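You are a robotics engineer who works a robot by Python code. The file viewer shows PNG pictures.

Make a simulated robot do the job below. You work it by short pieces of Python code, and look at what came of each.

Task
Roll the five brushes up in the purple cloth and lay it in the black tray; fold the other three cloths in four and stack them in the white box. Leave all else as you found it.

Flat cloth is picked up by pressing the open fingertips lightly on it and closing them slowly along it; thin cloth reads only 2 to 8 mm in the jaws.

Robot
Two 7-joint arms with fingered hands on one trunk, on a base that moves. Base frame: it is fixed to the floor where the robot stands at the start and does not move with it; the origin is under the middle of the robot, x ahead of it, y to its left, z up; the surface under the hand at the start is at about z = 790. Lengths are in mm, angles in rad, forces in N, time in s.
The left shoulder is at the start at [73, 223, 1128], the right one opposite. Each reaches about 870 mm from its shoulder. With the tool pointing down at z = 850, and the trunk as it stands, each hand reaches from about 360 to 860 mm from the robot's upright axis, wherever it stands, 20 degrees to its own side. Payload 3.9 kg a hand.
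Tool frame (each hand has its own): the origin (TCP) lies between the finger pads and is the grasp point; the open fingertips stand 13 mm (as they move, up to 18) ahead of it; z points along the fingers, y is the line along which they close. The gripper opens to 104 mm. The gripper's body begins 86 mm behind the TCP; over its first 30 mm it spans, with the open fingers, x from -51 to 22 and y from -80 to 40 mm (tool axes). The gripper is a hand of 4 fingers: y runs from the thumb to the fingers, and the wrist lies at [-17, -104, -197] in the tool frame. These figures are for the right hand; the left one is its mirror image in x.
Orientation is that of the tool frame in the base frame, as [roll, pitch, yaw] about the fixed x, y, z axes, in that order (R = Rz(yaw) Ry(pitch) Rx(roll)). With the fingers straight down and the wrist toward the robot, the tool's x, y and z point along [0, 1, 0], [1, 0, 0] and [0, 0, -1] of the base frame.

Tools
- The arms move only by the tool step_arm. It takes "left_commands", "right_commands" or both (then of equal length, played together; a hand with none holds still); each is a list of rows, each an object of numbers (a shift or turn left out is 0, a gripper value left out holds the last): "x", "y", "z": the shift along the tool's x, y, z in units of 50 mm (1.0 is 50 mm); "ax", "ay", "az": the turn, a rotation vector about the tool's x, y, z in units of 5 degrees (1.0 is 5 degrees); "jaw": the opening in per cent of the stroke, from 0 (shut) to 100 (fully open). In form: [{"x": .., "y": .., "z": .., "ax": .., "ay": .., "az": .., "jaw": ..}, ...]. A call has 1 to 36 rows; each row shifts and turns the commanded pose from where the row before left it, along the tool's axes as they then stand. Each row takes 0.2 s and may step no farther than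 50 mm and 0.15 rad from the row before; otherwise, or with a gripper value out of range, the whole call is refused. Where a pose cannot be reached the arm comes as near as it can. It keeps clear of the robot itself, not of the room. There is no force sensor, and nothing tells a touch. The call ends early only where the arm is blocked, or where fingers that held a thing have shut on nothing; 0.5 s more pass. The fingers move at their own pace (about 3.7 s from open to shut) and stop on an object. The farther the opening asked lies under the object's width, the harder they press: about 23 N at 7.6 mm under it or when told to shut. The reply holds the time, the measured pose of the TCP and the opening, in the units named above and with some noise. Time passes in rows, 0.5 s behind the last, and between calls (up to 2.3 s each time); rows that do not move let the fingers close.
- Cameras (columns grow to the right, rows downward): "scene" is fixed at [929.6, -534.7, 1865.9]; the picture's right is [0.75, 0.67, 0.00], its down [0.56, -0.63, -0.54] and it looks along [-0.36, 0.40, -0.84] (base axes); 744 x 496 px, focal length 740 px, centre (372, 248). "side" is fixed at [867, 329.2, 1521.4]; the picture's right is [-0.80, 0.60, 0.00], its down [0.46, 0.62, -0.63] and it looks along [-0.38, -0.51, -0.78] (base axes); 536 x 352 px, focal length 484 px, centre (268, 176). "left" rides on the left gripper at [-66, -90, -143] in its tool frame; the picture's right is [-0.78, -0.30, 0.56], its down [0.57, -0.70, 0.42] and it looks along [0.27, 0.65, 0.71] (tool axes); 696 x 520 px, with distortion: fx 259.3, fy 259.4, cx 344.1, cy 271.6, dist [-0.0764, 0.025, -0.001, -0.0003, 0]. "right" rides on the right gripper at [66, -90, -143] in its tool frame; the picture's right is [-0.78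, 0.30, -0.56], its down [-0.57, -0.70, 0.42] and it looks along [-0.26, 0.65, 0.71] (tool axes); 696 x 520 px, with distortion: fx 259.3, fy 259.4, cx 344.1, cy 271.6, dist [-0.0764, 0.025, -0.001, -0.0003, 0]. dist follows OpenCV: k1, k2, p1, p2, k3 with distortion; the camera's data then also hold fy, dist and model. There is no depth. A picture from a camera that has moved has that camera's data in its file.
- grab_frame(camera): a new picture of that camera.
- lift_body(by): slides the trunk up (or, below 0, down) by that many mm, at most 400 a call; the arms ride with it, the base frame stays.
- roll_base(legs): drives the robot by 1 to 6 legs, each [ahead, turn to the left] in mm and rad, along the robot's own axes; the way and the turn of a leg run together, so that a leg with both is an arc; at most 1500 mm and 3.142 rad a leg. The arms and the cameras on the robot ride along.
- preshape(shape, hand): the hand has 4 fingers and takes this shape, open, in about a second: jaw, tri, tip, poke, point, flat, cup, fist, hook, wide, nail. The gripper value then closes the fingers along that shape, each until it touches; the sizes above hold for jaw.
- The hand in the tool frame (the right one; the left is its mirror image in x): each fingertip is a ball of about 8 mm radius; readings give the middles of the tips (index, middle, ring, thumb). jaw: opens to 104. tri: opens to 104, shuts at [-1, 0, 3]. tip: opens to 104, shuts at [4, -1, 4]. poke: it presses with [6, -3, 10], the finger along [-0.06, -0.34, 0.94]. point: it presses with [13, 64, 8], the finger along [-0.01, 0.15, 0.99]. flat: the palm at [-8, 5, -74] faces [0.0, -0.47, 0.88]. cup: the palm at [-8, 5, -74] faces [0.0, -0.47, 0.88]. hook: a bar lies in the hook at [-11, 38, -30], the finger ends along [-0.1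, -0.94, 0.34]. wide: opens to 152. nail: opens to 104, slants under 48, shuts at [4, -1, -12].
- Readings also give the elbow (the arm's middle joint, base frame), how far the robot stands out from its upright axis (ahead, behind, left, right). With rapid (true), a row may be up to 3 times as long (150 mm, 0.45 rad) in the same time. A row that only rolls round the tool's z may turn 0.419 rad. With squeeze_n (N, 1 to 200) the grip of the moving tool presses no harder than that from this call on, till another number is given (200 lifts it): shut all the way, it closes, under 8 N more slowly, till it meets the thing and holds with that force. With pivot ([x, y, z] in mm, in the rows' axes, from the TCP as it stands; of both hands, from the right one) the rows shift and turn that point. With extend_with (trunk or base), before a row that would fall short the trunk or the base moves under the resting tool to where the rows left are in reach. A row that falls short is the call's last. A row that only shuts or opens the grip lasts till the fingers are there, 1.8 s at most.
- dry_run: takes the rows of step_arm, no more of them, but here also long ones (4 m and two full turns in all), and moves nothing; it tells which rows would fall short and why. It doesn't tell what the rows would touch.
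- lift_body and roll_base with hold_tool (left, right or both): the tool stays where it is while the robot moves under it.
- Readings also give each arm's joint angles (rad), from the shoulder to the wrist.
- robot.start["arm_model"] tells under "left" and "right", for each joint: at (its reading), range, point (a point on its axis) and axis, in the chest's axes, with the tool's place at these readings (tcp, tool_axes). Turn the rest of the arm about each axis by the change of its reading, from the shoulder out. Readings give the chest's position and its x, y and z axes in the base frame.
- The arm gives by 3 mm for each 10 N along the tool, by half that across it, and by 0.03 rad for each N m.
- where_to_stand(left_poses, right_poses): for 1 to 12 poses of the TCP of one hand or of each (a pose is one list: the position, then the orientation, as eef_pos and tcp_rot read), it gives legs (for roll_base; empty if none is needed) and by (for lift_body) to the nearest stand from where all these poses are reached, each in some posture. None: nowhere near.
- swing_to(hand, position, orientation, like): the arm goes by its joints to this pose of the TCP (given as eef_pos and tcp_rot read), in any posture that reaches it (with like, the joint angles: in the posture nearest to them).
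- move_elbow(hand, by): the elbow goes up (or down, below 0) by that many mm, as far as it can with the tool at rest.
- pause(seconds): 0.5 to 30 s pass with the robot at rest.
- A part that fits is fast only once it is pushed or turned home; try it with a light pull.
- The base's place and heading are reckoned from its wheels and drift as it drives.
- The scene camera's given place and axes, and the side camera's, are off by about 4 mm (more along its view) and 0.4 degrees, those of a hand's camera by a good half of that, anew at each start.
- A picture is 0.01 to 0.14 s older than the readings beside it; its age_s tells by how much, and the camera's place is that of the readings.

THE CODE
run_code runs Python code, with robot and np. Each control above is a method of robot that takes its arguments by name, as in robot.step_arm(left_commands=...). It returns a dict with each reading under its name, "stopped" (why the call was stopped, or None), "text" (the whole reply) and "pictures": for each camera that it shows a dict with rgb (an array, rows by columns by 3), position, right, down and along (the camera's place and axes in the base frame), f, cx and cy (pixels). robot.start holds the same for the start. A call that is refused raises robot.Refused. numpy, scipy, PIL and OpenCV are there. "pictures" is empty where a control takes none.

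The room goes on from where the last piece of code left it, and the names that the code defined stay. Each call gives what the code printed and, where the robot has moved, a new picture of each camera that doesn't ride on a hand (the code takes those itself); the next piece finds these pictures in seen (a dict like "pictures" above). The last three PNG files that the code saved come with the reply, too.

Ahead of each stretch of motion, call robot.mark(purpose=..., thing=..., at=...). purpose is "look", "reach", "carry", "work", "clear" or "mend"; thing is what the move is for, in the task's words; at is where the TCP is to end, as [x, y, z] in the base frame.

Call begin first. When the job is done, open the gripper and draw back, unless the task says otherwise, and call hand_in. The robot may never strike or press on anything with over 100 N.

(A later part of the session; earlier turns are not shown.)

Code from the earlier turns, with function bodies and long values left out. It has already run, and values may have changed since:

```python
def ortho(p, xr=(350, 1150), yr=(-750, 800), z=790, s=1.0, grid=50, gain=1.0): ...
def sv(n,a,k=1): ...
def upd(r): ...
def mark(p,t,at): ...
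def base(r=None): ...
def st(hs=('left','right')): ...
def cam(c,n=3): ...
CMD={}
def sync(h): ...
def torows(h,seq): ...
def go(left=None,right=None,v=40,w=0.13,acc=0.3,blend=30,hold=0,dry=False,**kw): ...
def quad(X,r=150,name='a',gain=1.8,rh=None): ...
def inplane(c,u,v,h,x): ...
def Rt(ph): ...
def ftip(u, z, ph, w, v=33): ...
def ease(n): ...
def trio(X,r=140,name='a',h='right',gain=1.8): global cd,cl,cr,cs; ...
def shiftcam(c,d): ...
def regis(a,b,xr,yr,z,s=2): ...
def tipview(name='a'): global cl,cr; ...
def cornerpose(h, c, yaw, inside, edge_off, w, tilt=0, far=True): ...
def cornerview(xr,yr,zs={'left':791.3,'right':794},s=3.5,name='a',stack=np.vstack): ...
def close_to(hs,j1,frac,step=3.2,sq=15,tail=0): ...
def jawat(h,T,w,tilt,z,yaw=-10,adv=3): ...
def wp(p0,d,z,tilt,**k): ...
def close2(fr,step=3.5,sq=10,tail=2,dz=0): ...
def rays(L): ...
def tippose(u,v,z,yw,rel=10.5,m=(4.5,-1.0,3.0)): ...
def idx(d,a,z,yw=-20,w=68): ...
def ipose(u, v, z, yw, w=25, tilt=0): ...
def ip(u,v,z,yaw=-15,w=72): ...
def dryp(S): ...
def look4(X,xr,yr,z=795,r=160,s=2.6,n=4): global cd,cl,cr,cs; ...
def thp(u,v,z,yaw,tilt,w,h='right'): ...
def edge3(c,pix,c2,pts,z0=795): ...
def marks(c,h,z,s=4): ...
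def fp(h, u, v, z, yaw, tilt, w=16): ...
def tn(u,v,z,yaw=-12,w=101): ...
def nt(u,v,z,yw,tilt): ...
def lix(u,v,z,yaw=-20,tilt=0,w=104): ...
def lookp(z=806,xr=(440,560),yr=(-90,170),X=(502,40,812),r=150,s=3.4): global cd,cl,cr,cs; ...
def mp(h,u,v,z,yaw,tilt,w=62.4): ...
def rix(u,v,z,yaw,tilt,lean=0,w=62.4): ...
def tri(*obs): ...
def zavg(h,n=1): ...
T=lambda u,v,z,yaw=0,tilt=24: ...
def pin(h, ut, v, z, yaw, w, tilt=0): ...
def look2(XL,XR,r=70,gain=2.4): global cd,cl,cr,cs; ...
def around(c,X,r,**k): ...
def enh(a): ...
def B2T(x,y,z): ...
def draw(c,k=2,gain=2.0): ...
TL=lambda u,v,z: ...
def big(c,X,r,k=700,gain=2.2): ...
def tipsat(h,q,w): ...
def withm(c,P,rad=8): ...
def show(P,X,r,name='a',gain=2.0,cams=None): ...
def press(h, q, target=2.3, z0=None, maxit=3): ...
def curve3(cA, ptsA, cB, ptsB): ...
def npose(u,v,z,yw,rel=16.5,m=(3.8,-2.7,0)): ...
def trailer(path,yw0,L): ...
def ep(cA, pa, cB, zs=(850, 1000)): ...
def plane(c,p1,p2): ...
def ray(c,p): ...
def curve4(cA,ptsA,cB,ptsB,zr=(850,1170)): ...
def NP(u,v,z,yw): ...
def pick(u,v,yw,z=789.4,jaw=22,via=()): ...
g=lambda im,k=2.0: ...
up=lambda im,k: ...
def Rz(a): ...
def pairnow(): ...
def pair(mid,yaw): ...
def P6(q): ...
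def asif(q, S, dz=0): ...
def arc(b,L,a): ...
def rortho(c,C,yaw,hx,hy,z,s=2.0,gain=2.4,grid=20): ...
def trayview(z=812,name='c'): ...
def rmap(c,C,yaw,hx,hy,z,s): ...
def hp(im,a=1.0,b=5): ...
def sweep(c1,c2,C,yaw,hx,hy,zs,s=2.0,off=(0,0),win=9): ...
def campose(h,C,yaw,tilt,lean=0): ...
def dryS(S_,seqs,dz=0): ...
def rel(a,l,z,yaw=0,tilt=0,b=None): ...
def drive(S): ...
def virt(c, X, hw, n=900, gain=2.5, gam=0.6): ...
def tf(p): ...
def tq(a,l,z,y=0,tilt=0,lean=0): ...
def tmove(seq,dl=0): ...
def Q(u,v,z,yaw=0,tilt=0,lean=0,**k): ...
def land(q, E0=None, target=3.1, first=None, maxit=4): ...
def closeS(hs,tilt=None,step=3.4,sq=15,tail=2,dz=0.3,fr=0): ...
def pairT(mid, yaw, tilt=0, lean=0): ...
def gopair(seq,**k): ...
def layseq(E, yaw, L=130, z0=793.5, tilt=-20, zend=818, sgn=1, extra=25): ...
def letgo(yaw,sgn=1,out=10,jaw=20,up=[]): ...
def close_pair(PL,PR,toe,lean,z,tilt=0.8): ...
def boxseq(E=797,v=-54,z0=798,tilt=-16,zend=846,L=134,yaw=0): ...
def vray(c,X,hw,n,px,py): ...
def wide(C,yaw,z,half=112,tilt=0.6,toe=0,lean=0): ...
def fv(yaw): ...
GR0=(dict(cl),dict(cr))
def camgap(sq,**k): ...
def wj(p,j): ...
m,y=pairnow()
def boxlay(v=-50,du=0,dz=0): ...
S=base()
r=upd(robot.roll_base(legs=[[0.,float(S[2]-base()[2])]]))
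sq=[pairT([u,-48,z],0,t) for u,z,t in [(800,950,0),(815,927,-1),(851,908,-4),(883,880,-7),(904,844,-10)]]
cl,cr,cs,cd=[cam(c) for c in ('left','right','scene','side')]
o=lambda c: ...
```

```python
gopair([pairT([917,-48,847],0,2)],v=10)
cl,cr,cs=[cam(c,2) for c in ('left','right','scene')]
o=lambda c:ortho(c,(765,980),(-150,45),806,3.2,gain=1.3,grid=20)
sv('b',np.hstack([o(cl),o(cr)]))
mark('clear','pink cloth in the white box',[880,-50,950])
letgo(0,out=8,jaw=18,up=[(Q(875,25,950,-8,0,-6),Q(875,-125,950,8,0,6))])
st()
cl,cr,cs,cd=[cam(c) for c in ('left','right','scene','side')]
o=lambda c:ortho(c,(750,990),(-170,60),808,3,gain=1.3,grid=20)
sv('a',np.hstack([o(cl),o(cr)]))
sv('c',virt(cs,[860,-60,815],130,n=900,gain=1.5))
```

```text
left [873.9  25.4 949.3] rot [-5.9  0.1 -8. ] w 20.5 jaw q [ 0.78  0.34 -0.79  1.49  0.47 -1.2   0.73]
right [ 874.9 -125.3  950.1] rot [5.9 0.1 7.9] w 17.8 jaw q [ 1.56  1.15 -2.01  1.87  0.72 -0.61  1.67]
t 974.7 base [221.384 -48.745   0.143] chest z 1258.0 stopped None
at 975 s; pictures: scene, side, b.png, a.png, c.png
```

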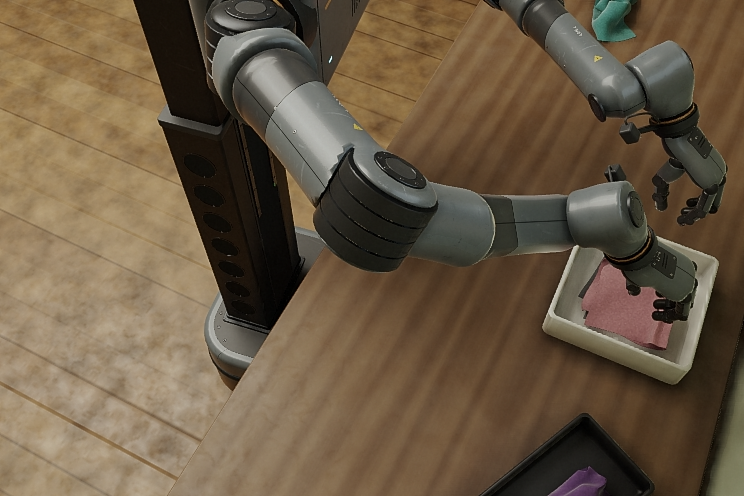

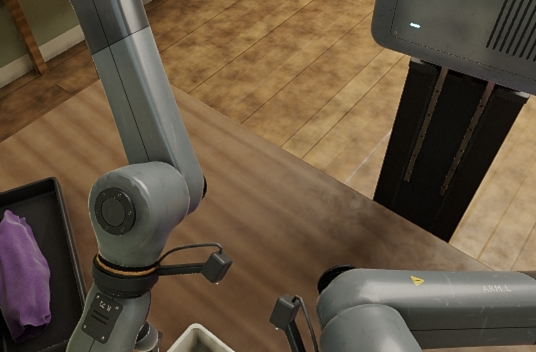

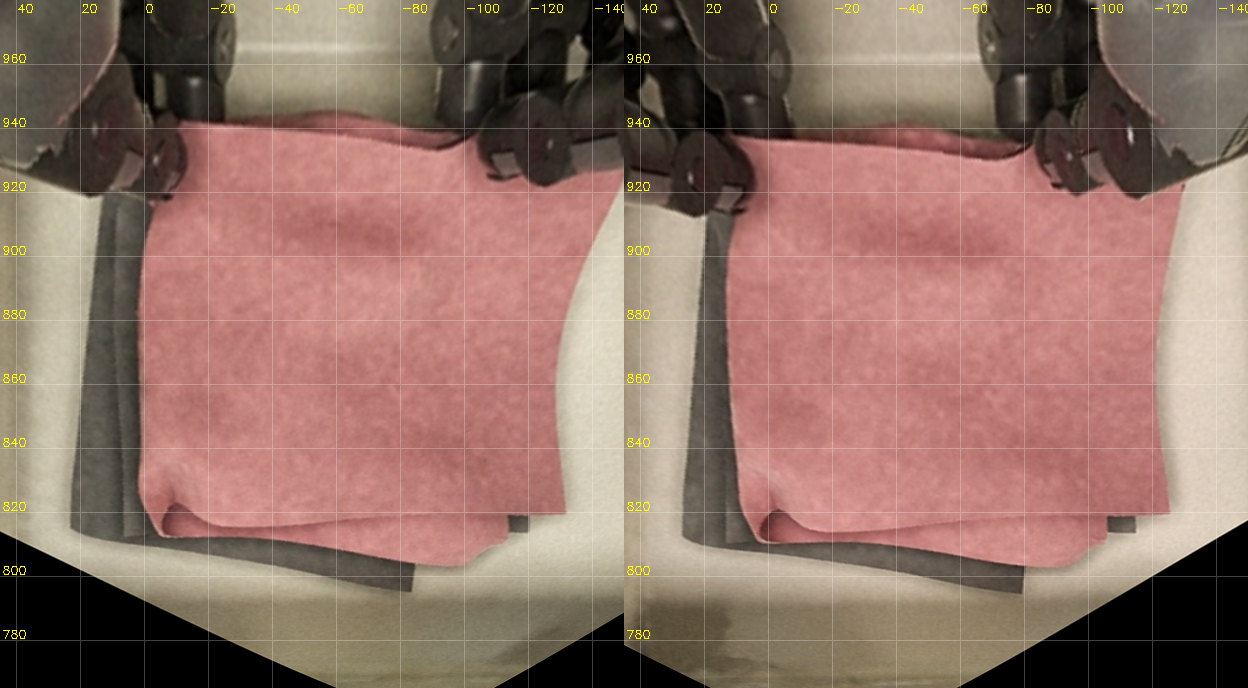

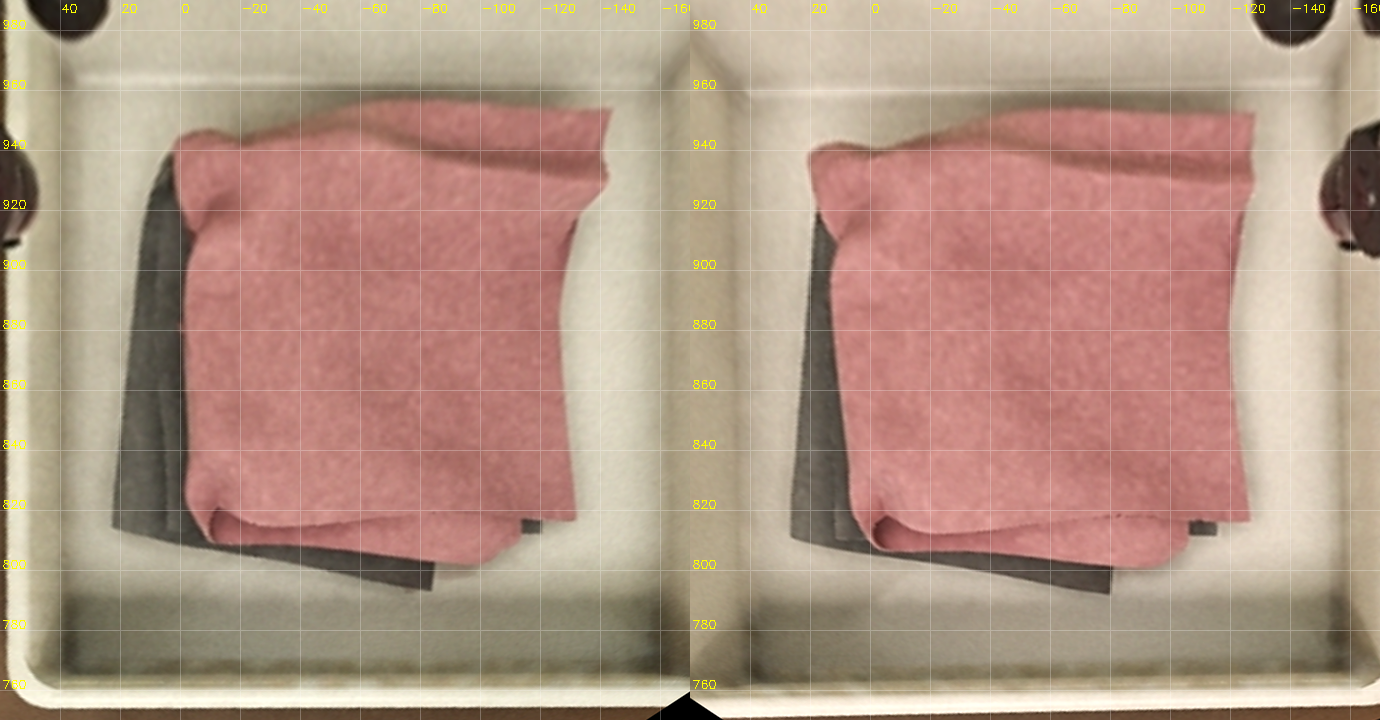

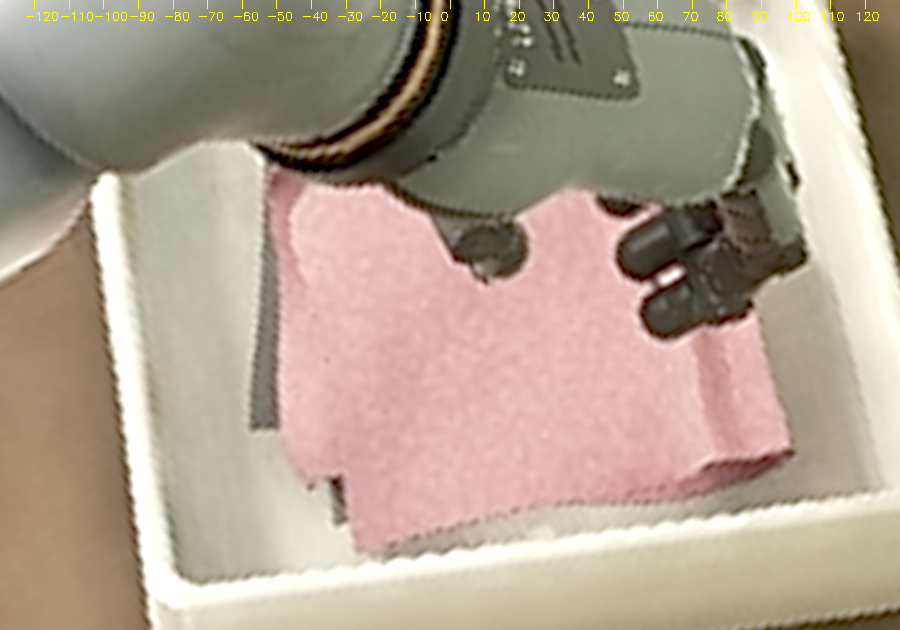

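```python
def oray(c,u,v,z): return (c,np.array([u,v,z],float))
def opx(px,py,xr,yr,s): return xr[1]-py/s, yr[1]-px/s
xr,yr=(750,990),(-170,60)
for nm,a,b in [('grey corner',(433,590),(1110-690,594)),('pink near right',(576,520),(1250-690,521)),('far right',(612,109),(1255-690,113)),('ridge right',(608,176),(1255-690,181)),('far left',(178,138),(812-690,152)),('curl',(212,540),(880-690,547))]:
    A=opx(*a,xr,yr,3); B=opx(*b,xr,yr,3); print(nm,rays([oray(cl,*A,808),oray(cr,B[0]+2,B[1]-6,808)]) , rays([oray(cl,*A,808),oray(cr,*B,808)]))
X=[860,-60,815]
A=opx(612,109,xr,yr,3); print(rays([oray(cl,*A,808),vray(cs,X,130,900,793,452)]))
A=opx(608,176,xr,yr,3); print(rays([oray(cl,*A,808),vray(cs,X,130,900,710,462)]))
A=opx(576,520,xr,yr,3); print(rays([oray(cl,*A,808),vray(cs,X,130,900,357,552)]))
cs=cam('scene',8); sv('c',virt(cs,[915,-115,820],60,n=900,gain=1.6))
```

```text
grey corner (array([794. , -86. , 801.3]), [0.3, 0.3]) (array([791.9, -80.4, 824.2]), [0.6, 0.6])
pink near right (array([ 817.8, -133. ,  805.7]), [0.8, 0.8]) (array([ 813.9, -124. ,  827.6]), [0.1, 0.1])
far right (array([ 933.4, -128.8,  842. ]), [0.3, 0.3]) (array([ 922.6, -121.1,  858.5]), [0.4, 0.4])
ridge right (array([ 915.9, -129.5,  837.6]), [0.2, 0.2]) (array([ 905.9, -121.7,  854.9]), [0.6, 0.6])
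far left (array([917.9,  -1.5, 851.7]), [0.9, 0.9]) (array([907.6,  -2.4, 868.6]), [1.5, 1.5])
curl (array([809.3, -10.7, 813.2]), [0.2, 0.2]) (array([806. , -10.9, 834.8]), [1.0, 1.0])
(array([ 942.9, -132.7,  831.8]), [3.4, 3.4])
(array([ 920.7, -131.7,  832. ]), [1.9, 1.9])
(array([ 819.8, -131.7,  808.6]), [3.2, 3.2])
at 975 s; pictures: c.png
```

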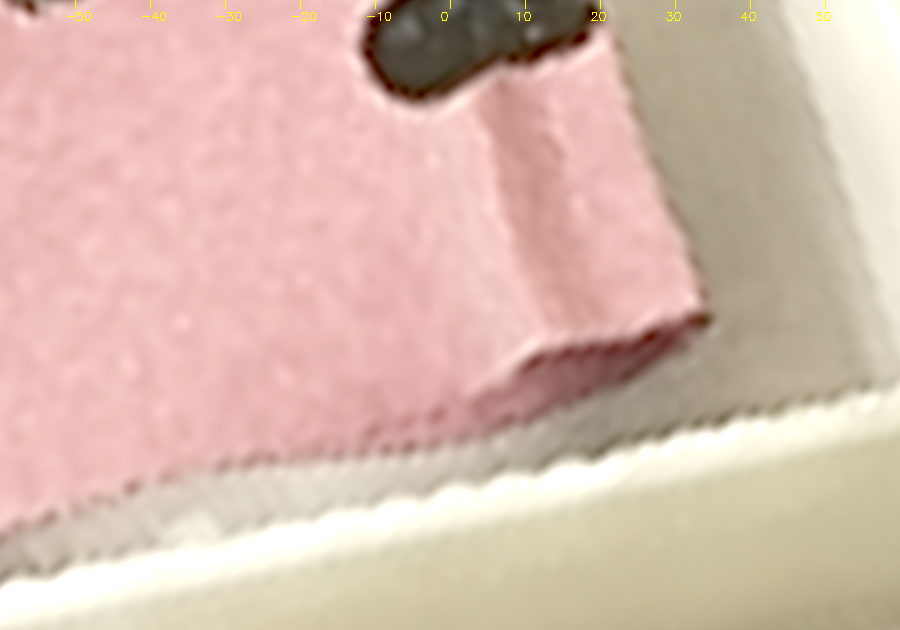

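```python
qL,qR=Q(866,-8,816,-12,1.5,-7,jaw=100),Q(872,-106,818,12,1.5,7,jaw=100)
print(camgap([(qL,qR)])); print(tipsat('left',qL,104).round(0)); print(tipsat('right',qR,104).round(0))
mark('work','pink cloth: pat its fold flat on the stack',[869,-57,817])
hi=lambda q,d,**k:dict(p=q['p']+[0,0,d],R=q['R'],**k)
go(left=[hi(qL,70,jaw=100)],right=[hi(qR,70,jaw=100)],v=14,hold=6)
st()
cl,cr,cs=[cam(c,2) for c in ('left','right','scene')]
sv('c',virt(cs,[880,-60,840],150,n=900,gain=1.5))
```

```text
43.44648314222044
[[922. -33. 815.]
 [927. -10. 812.]
 [932.  13. 813.]
 [807.   4. 811.]]
[[ 928.  -81.  817.]
 [ 933. -104.  814.]
 [ 938. -127.  815.]
 [ 813. -118.  813.]]
left [865.2  -8.3 886.2] rot [ -7.1  -1.6 -12. ] w 103.8 jaw q [ 0.72  0.27 -0.87  1.39  0.4  -1.02  0.72]
right [ 871.6 -106.2  887.9] rot [ 6.9 -1.4 11.7] w 94.6 jaw q [ 1.38  1.04 -1.96  1.74  0.48 -0.54  1.78]
t 977.6 base [221.384 -48.745   0.143] chest z 1257.0 stopped None
at 978 s; pictures: scene, side, c.png
```

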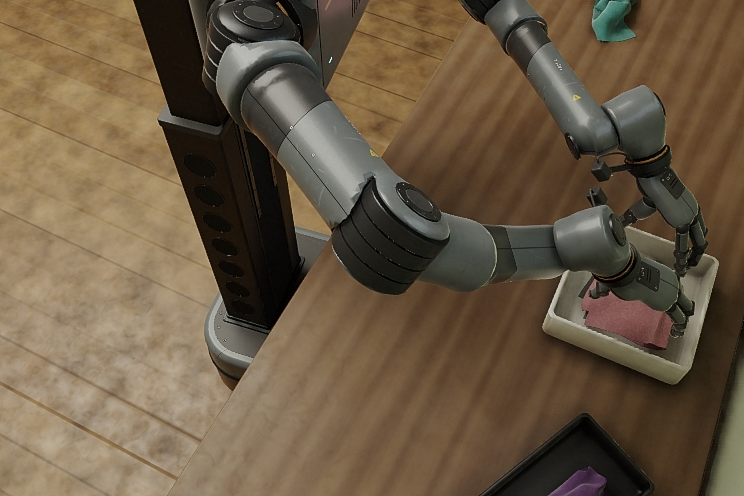

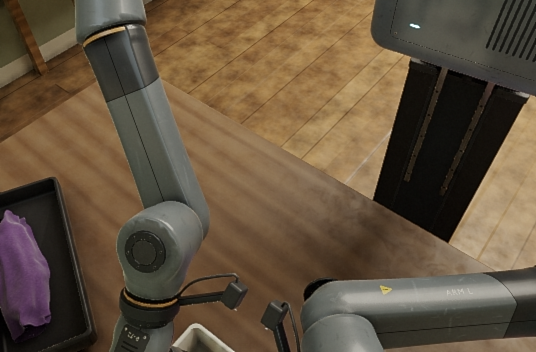

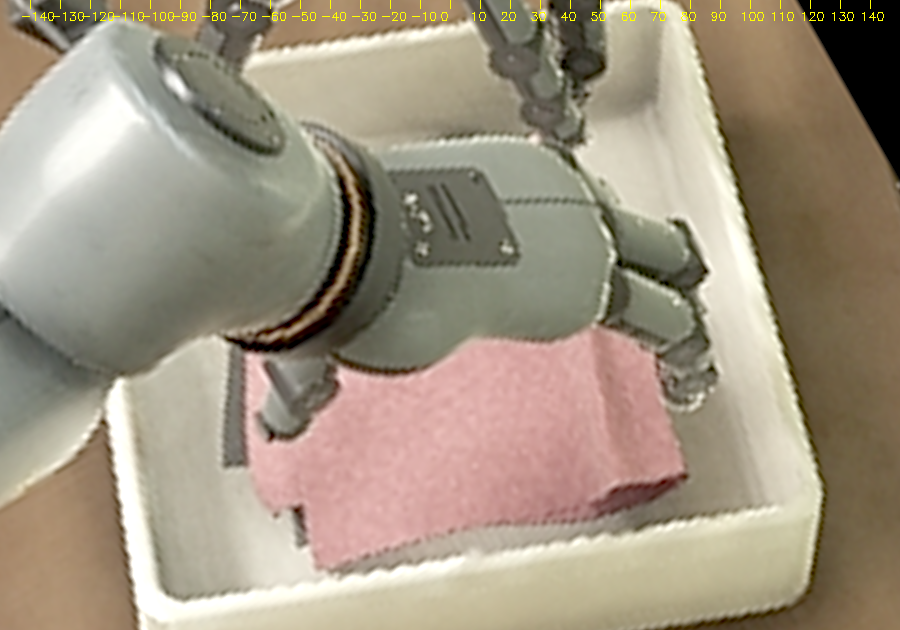

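```python
sh=lambda q,du,dz,**k:dict(p=q['p']+[du,0,dz],R=q['R'],**k)
E0={h:zavg(h)[2] for h in ('left','right')}
go(left=[sh(qL,-17,42),sh(qL,-9,0,v=8)],right=[sh(qR,-15,42),sh(qR,-8,0,v=8)],v=14,blend=10)
print({h:(zavg(h)-[0,0,E0[h]]).round(1) for h in E0})
cl,cr,cs=[cam(c,2) for c in ('left','right','scene')]
o=lambda c:ortho(c,(750,990),(-170,60),808,3,gain=1.3,grid=20)
sv('a',np.hstack([o(cl),o(cr)]))
sv('c',virt(cs,[880,-60,820],130,n=900,gain=1.5))
```

```text
{'left': array([-0.8, -0.2,  0.4]), 'right': array([-0.2,  0.2,  0.6])}
at 983 s; pictures: scene, side, a.png, c.png
```

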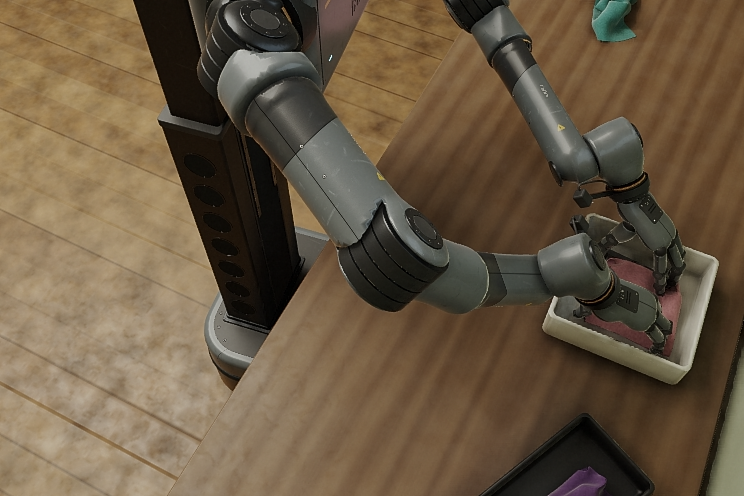

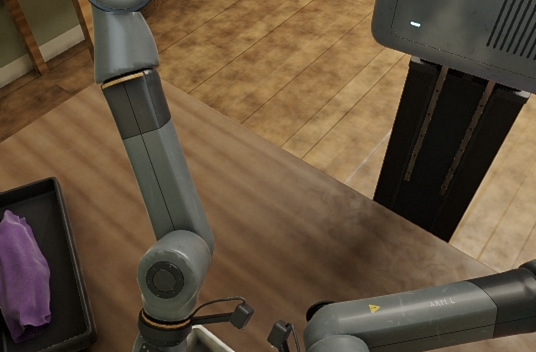

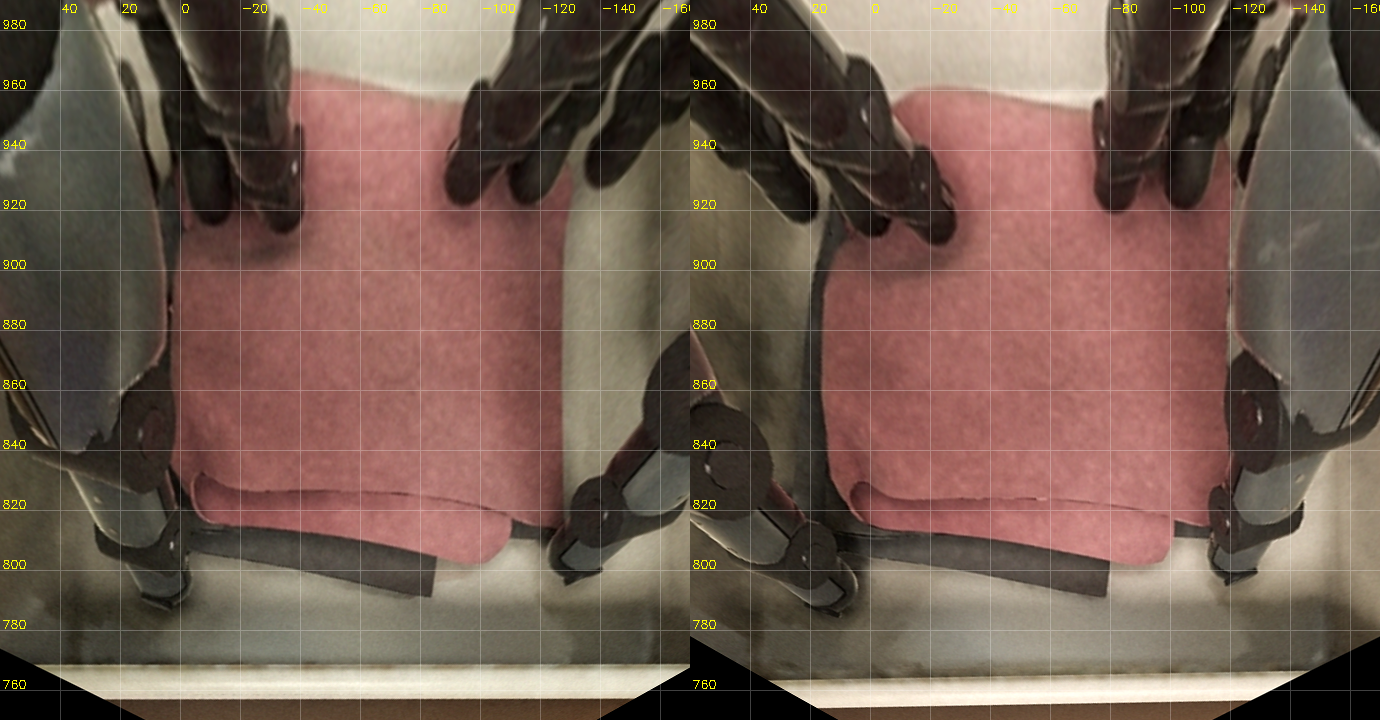

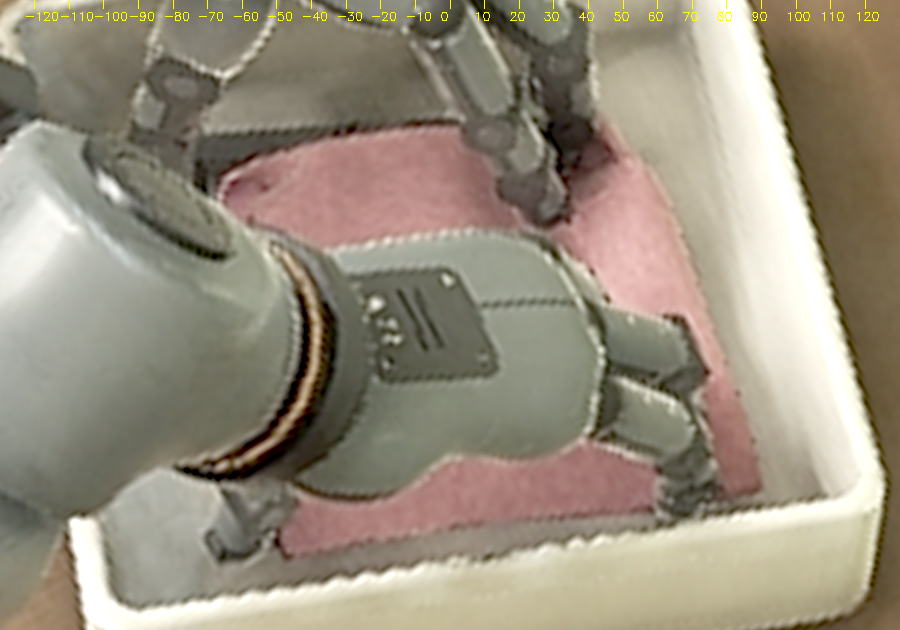

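```python
mark('clear','pink cloth on the stack',[850,-55,960])
go(left=[sh(qL,-9,60),Q(840,25,960,-6,0,-4,jaw=70)],right=[sh(qR,-8,60),Q(840,-135,960,6,0,4,jaw=70)],v=28,blend=20)
cl,cr,cs,cd=[cam(c,3) for c in ('left','right','scene','side')]
o=lambda c:ortho(c,(750,990),(-170,60),808,3,gain=1.3,grid=20)
sv('a',np.hstack([o(cl),o(cr)]))
sv('c',virt(cs,[880,-60,820],130,n=900,gain=1.5))
```

```text
at 985 s; pictures: scene, side, a.png, c.png
```

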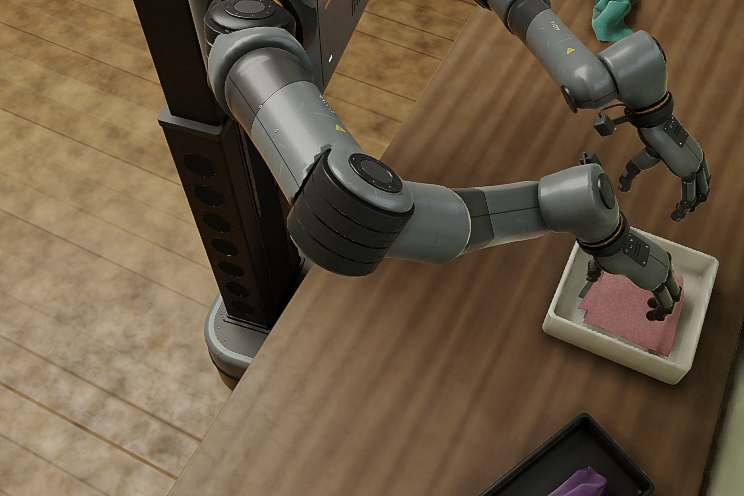

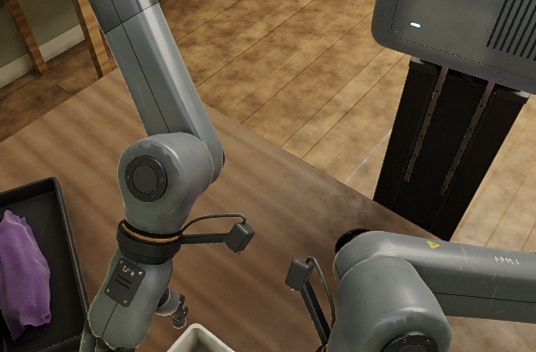

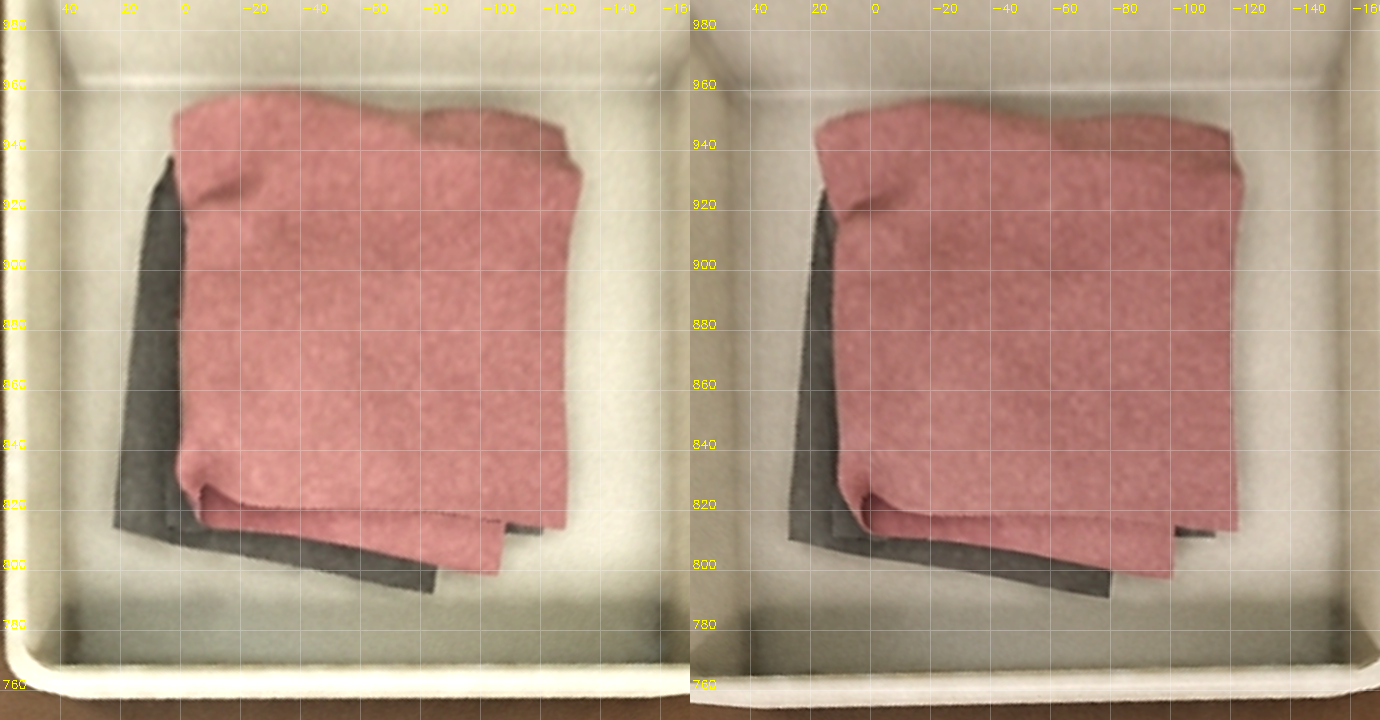

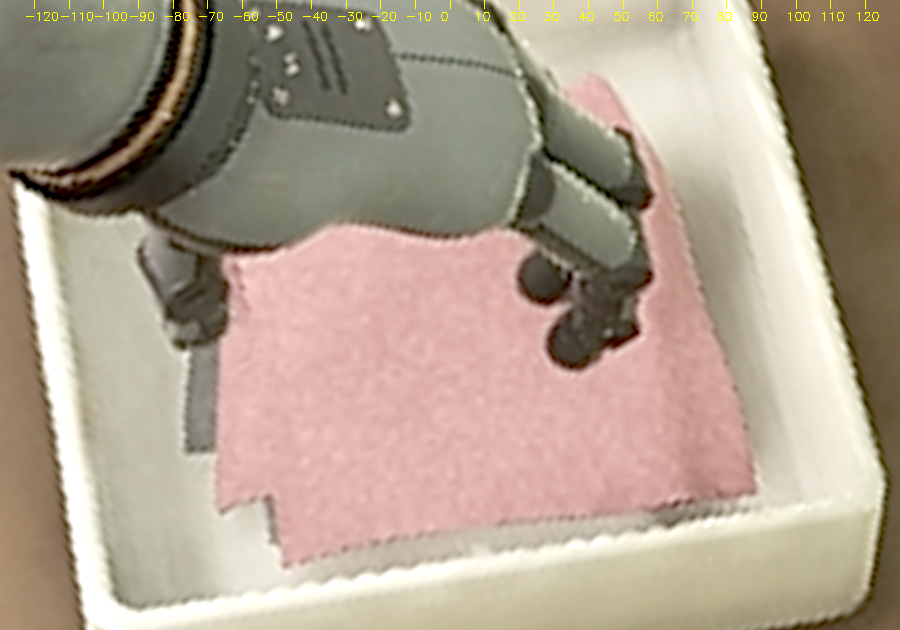

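```python
b=base()
for hd in (40,50,60):
  S=np.array([b[0],b[1],np.radians(hd)])
  for h in ('left','right'):
    for yaw in (0,90):
      print(hd,h,yaw,end=' '); d=robot.dry_run(**{h+'_commands':torows(h,[(asif(q,S)['p'],asif(q,S)['R'],40) for q in [Q(690,572,900,yaw),Q(700,572,802,yaw),Q(690,572,900,yaw)]])}); print(d['text'].split('\n')[0][:200])
sv('a',np.hstack([virt(GR0[0],[650,620,810],130,n=800,gain=1.2,gam=0.8),virt(GR0[1],[650,620,810],130,n=800,gain=1.2,gam=0.8)]))
```

```text
40 left 0 left hand would fall short: row 2 (row 2: the arm is stretched; short by 37.0 mm and 0.0 rad; another posture of the arm reaches the last pose; with extend_with the robot looks for a place from which 
40 left 90 left hand would fall short: row 2 (row 2: the arm is stretched; short by 46.0 mm and 0.0 rad; another posture of the arm reaches the last pose; with extend_with the robot looks for a place from which 
40 right 0 right hand would fall short: row 1, 2, 3 (row 1: the arm would meet the other arm; short by 289.0 mm and 0.506 rad; no clear posture reaches the last pose from here; it does with the base 200.0 mm ahe
40 right 90 right hand would fall short: row 1, 2, 3 (row 1: the arm would meet the other arm; short by 169.0 mm and 0.401 rad; no clear posture reaches the last pose from here; it does with the base 100.0 mm ahe
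50 left 0 left hand would fall short: row 1, 2, 3 (row 1: the arm is stretched; short by 15.0 mm and 0.052 rad; the last pose is in reach with the trunk moved by -100.0 mm; with extend_with the robot looks for 
50 left 90 left hand would fall short: row 1, 2, 3 (row 1: the arm is stretched; short by 19.0 mm and 0.105 rad; the last pose is in reach with the trunk moved by -100.0 mm; with extend_with the robot looks for 
50 right 0 right hand would fall short: row 1, 2, 3 (row 1: the arm would meet the other arm; short by 185.0 mm and 0.541 rad; no clear posture reaches the last pose from here; it does with the base 200.0 mm ahe
50 right 90 right hand would fall short: row 1, 2, 3 (row 1: the arm would meet the other arm; short by 53.0 mm and 0.14 rad; the last pose is in reach with the trunk moved by -100.0 mm; with extend_with the robo
60 left 0 left hand would fall short: row 1, 2, 3 (row 1: the arm is stretched; short by 44.0 mm and 0.209 rad; no clear posture reaches the last pose from here; it does with the base 100.0 mm ahead and 0.0 to 
60 left 90 left hand would fall short: row 1, 2, 3 (row 1: the arm is stretched; short by 46.0 mm and 0.192 rad; no clear posture reaches the last pose from here; it does with the base 100.0 mm ahead and 0.0 to 
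60 right 0 right hand would fall short: row 1, 2, 3 (row 1: the arm would meet the other arm; short by 55.0 mm and 0.279 rad; the last pose is in reach with the trunk moved by -150.0 mm; with extend_with the rob
60 right 90 right hand would fall short: row 2 (row 2: the arm is stretched; short by 45.0 mm and 0.0 rad; another posture of the arm reaches the last pose; with extend_with the robot looks for a place from which
at 985 s; pictures: scene, side, a.png
```

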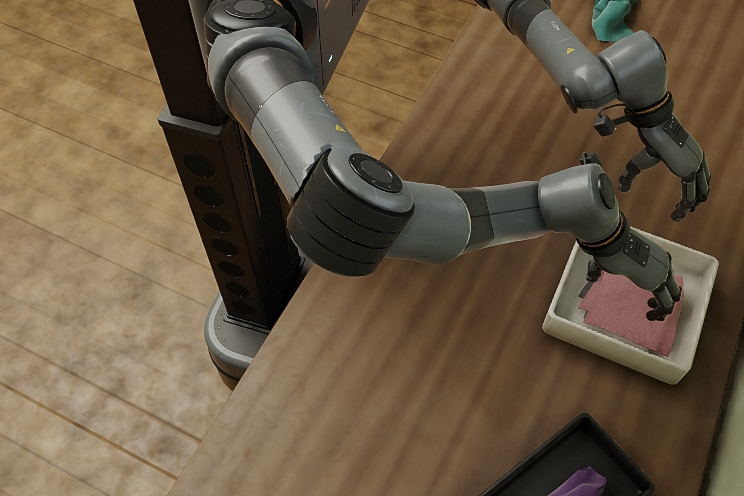

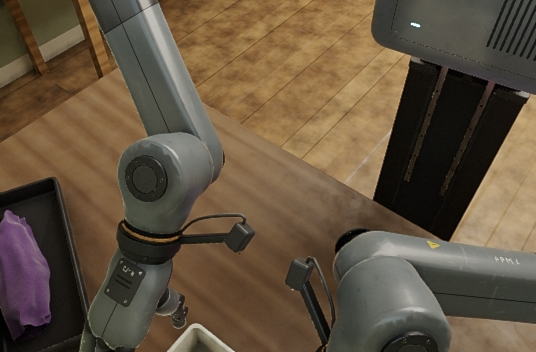

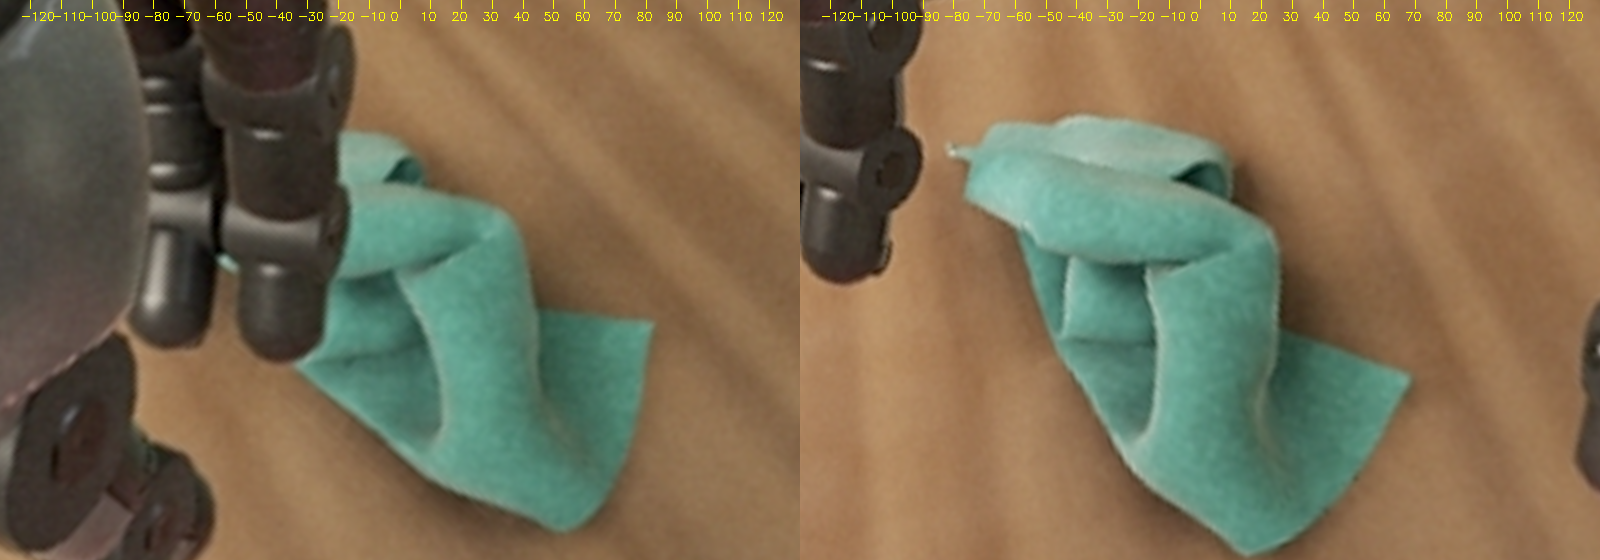

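```python
X=[650,620,810]; A,B=GR0
for nm,a,b in [('tip',(653,323),(1411,377)),('left edge at overhang',(540,310),(1283,328)),('right edge low',(562,532),(1248,553)),('crest far',(497,210),(1262,228)),('valley',(440,440),(1150,430)),('near corner',(298,365),(1062,342))]:
    print(nm,rays([vray(A,X,130,800,*a),vray(B,X,130,800,b[0]-800,b[1])]))
# scene camera, unobstructed earlier? take a crop now
sv('a',virt(cs,[670,570,800],90,n=900,gain=1.3,gam=0.8))
```

```text
tip (array([691.3, 549.5, 836.1]), [0.5, 0.5])
left edge at overhang (array([656. , 559.4, 856.7]), [0.1, 0.1])
right edge low (array([634.1, 515.1, 825.3]), [0.1, 0.1])
crest far (array([657. , 582.5, 872.6]), [1.0, 1.0])
valley (array([616.6, 547.2, 842. ]), [0.0, 0.0])
near corner (array([601.9, 599.7, 821. ]), [1.3, 1.3])
at 985 s; pictures: a.png
```

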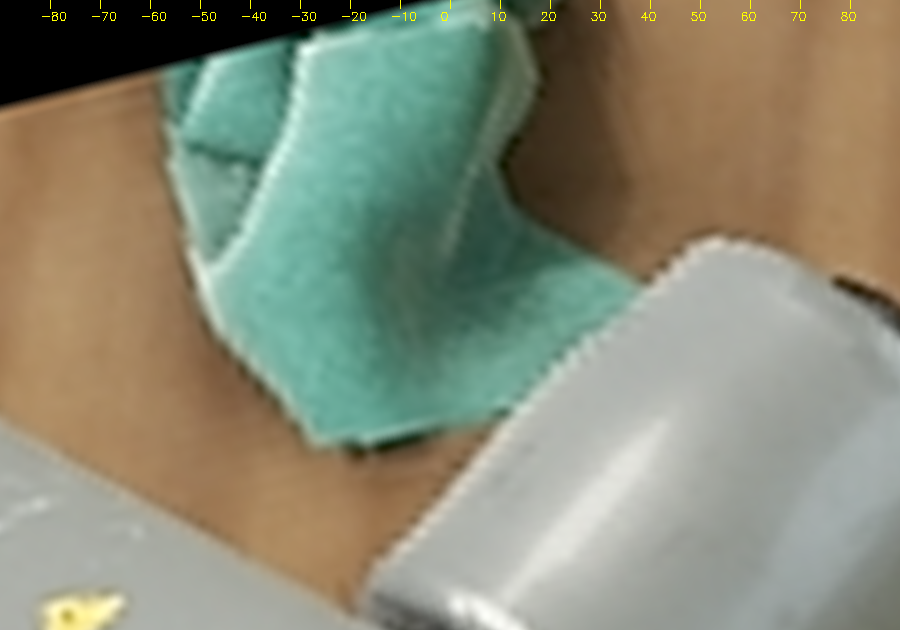

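```python
mark('reach','green cloth, its free corner',[690,570,880])
r=upd(robot.roll_base(legs=[[0.,float(np.radians(54)-base()[2])],[105.,0.]])); print(r['stopped'])
for h in ('left','right'): CMD[h]=sync(h)
st()
cl,cr,cs,cd=[cam(c,4) for c in ('left','right','scene','side')]
o=lambda c:ortho(c,(540,760),(500,760),795,2.8,gain=1.3,grid=20)
sv('a',np.hstack([o(cl),o(cr)]))
sv('c',np.hstack([g(cl['rgb'],1.2),g(cr['rgb'],1.2)]))
```

```text
None
left [661.9 535.8 960. ] rot [-3.9  0.1 40.1] w 73.9 jaw q [ 0.71  0.36 -0.8   1.65  0.38 -1.32  0.8 ]
right [777.9 426.1 960.5] rot [ 4.1 -0.  52.4] w 75.7 jaw q [ 1.57  1.23 -2.01  2.02  0.65 -0.72  1.74]
t 989.4 base [289.243  41.653   0.949] chest z 1258.6 stopped None
at 989 s; pictures: scene, side, a.png, c.png
```

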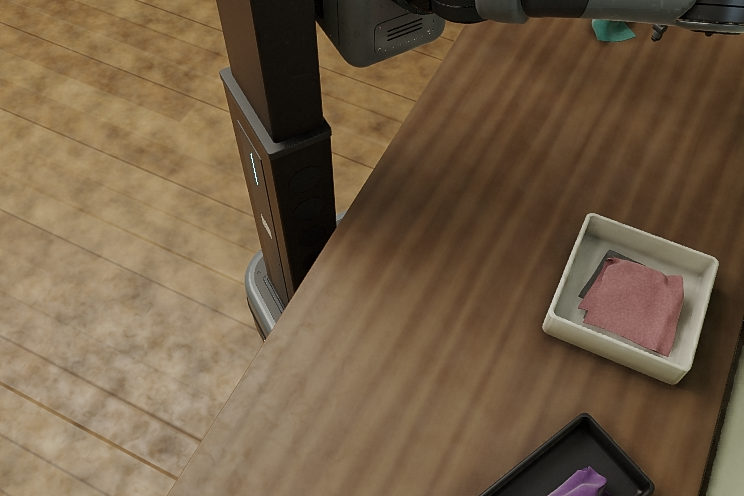

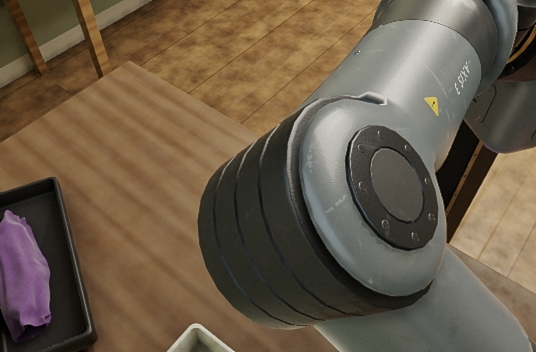

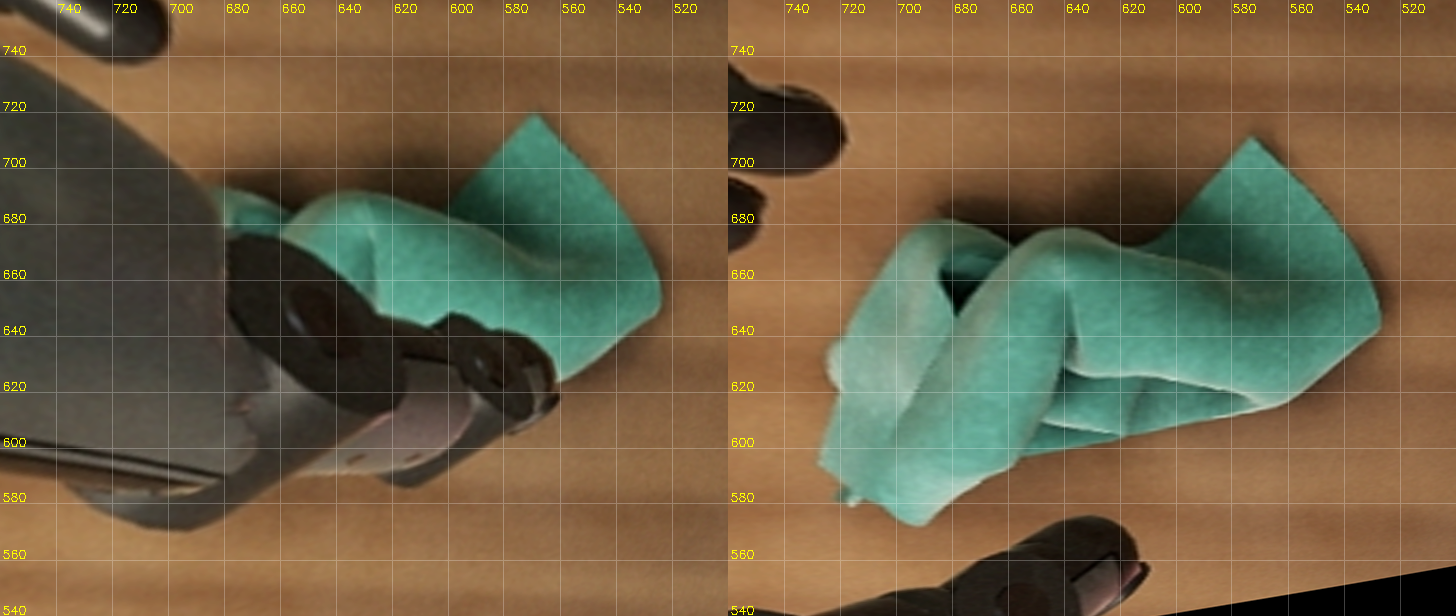

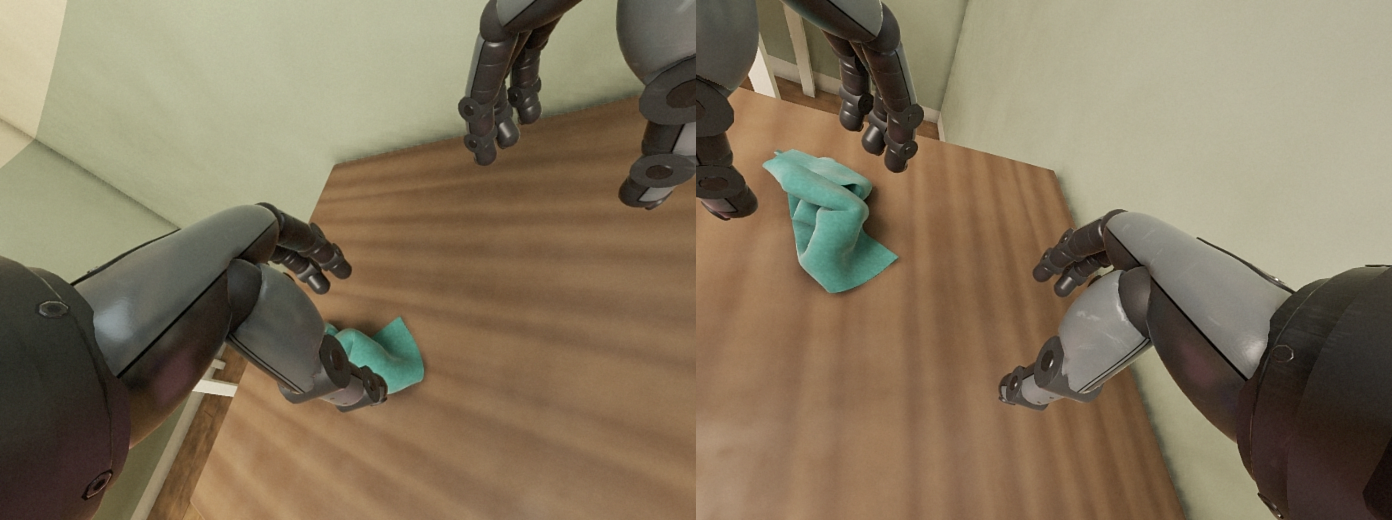

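```python
go(left=[Q(560,590,965,20,5,0,jaw=55),Q(450,610,960,0,10,0,jaw=42)],right=[Q(735,480,935,46,0.3,2,jaw=55),Q(670,562,880,38,0.6,0,jaw=42)],v=32)
st()
cl,cr,cs,cd=[cam(c,5) for c in ('left','right','scene','side')]
o=lambda c:ortho(c,(590,740),(500,660),795,4.4,gain=1.4,grid=10)
sv('a',np.hstack([o(cl),o(cr)]))
sv('c',np.hstack([g(cl['rgb'],1.2),g(cr['rgb'],1.2)]))
```

```text
left [449.2 610.5 960.1] rot [ 0.  -9.8 -0.1] w 43.8 jaw q [ 0.29  1.03 -0.4   2.    1.34 -0.93 -0.36]
right [670.2 562.1 880.1] rot [ 0.  -0.8 38.1] w 42.5 jaw q [ 1.46  0.5  -1.91  1.48  0.81 -1.06  2.  ]
t 991.8 base [289.12   41.583   0.949] chest z 1260.2 stopped None
at 992 s; pictures: scene, side, a.png, c.png
```

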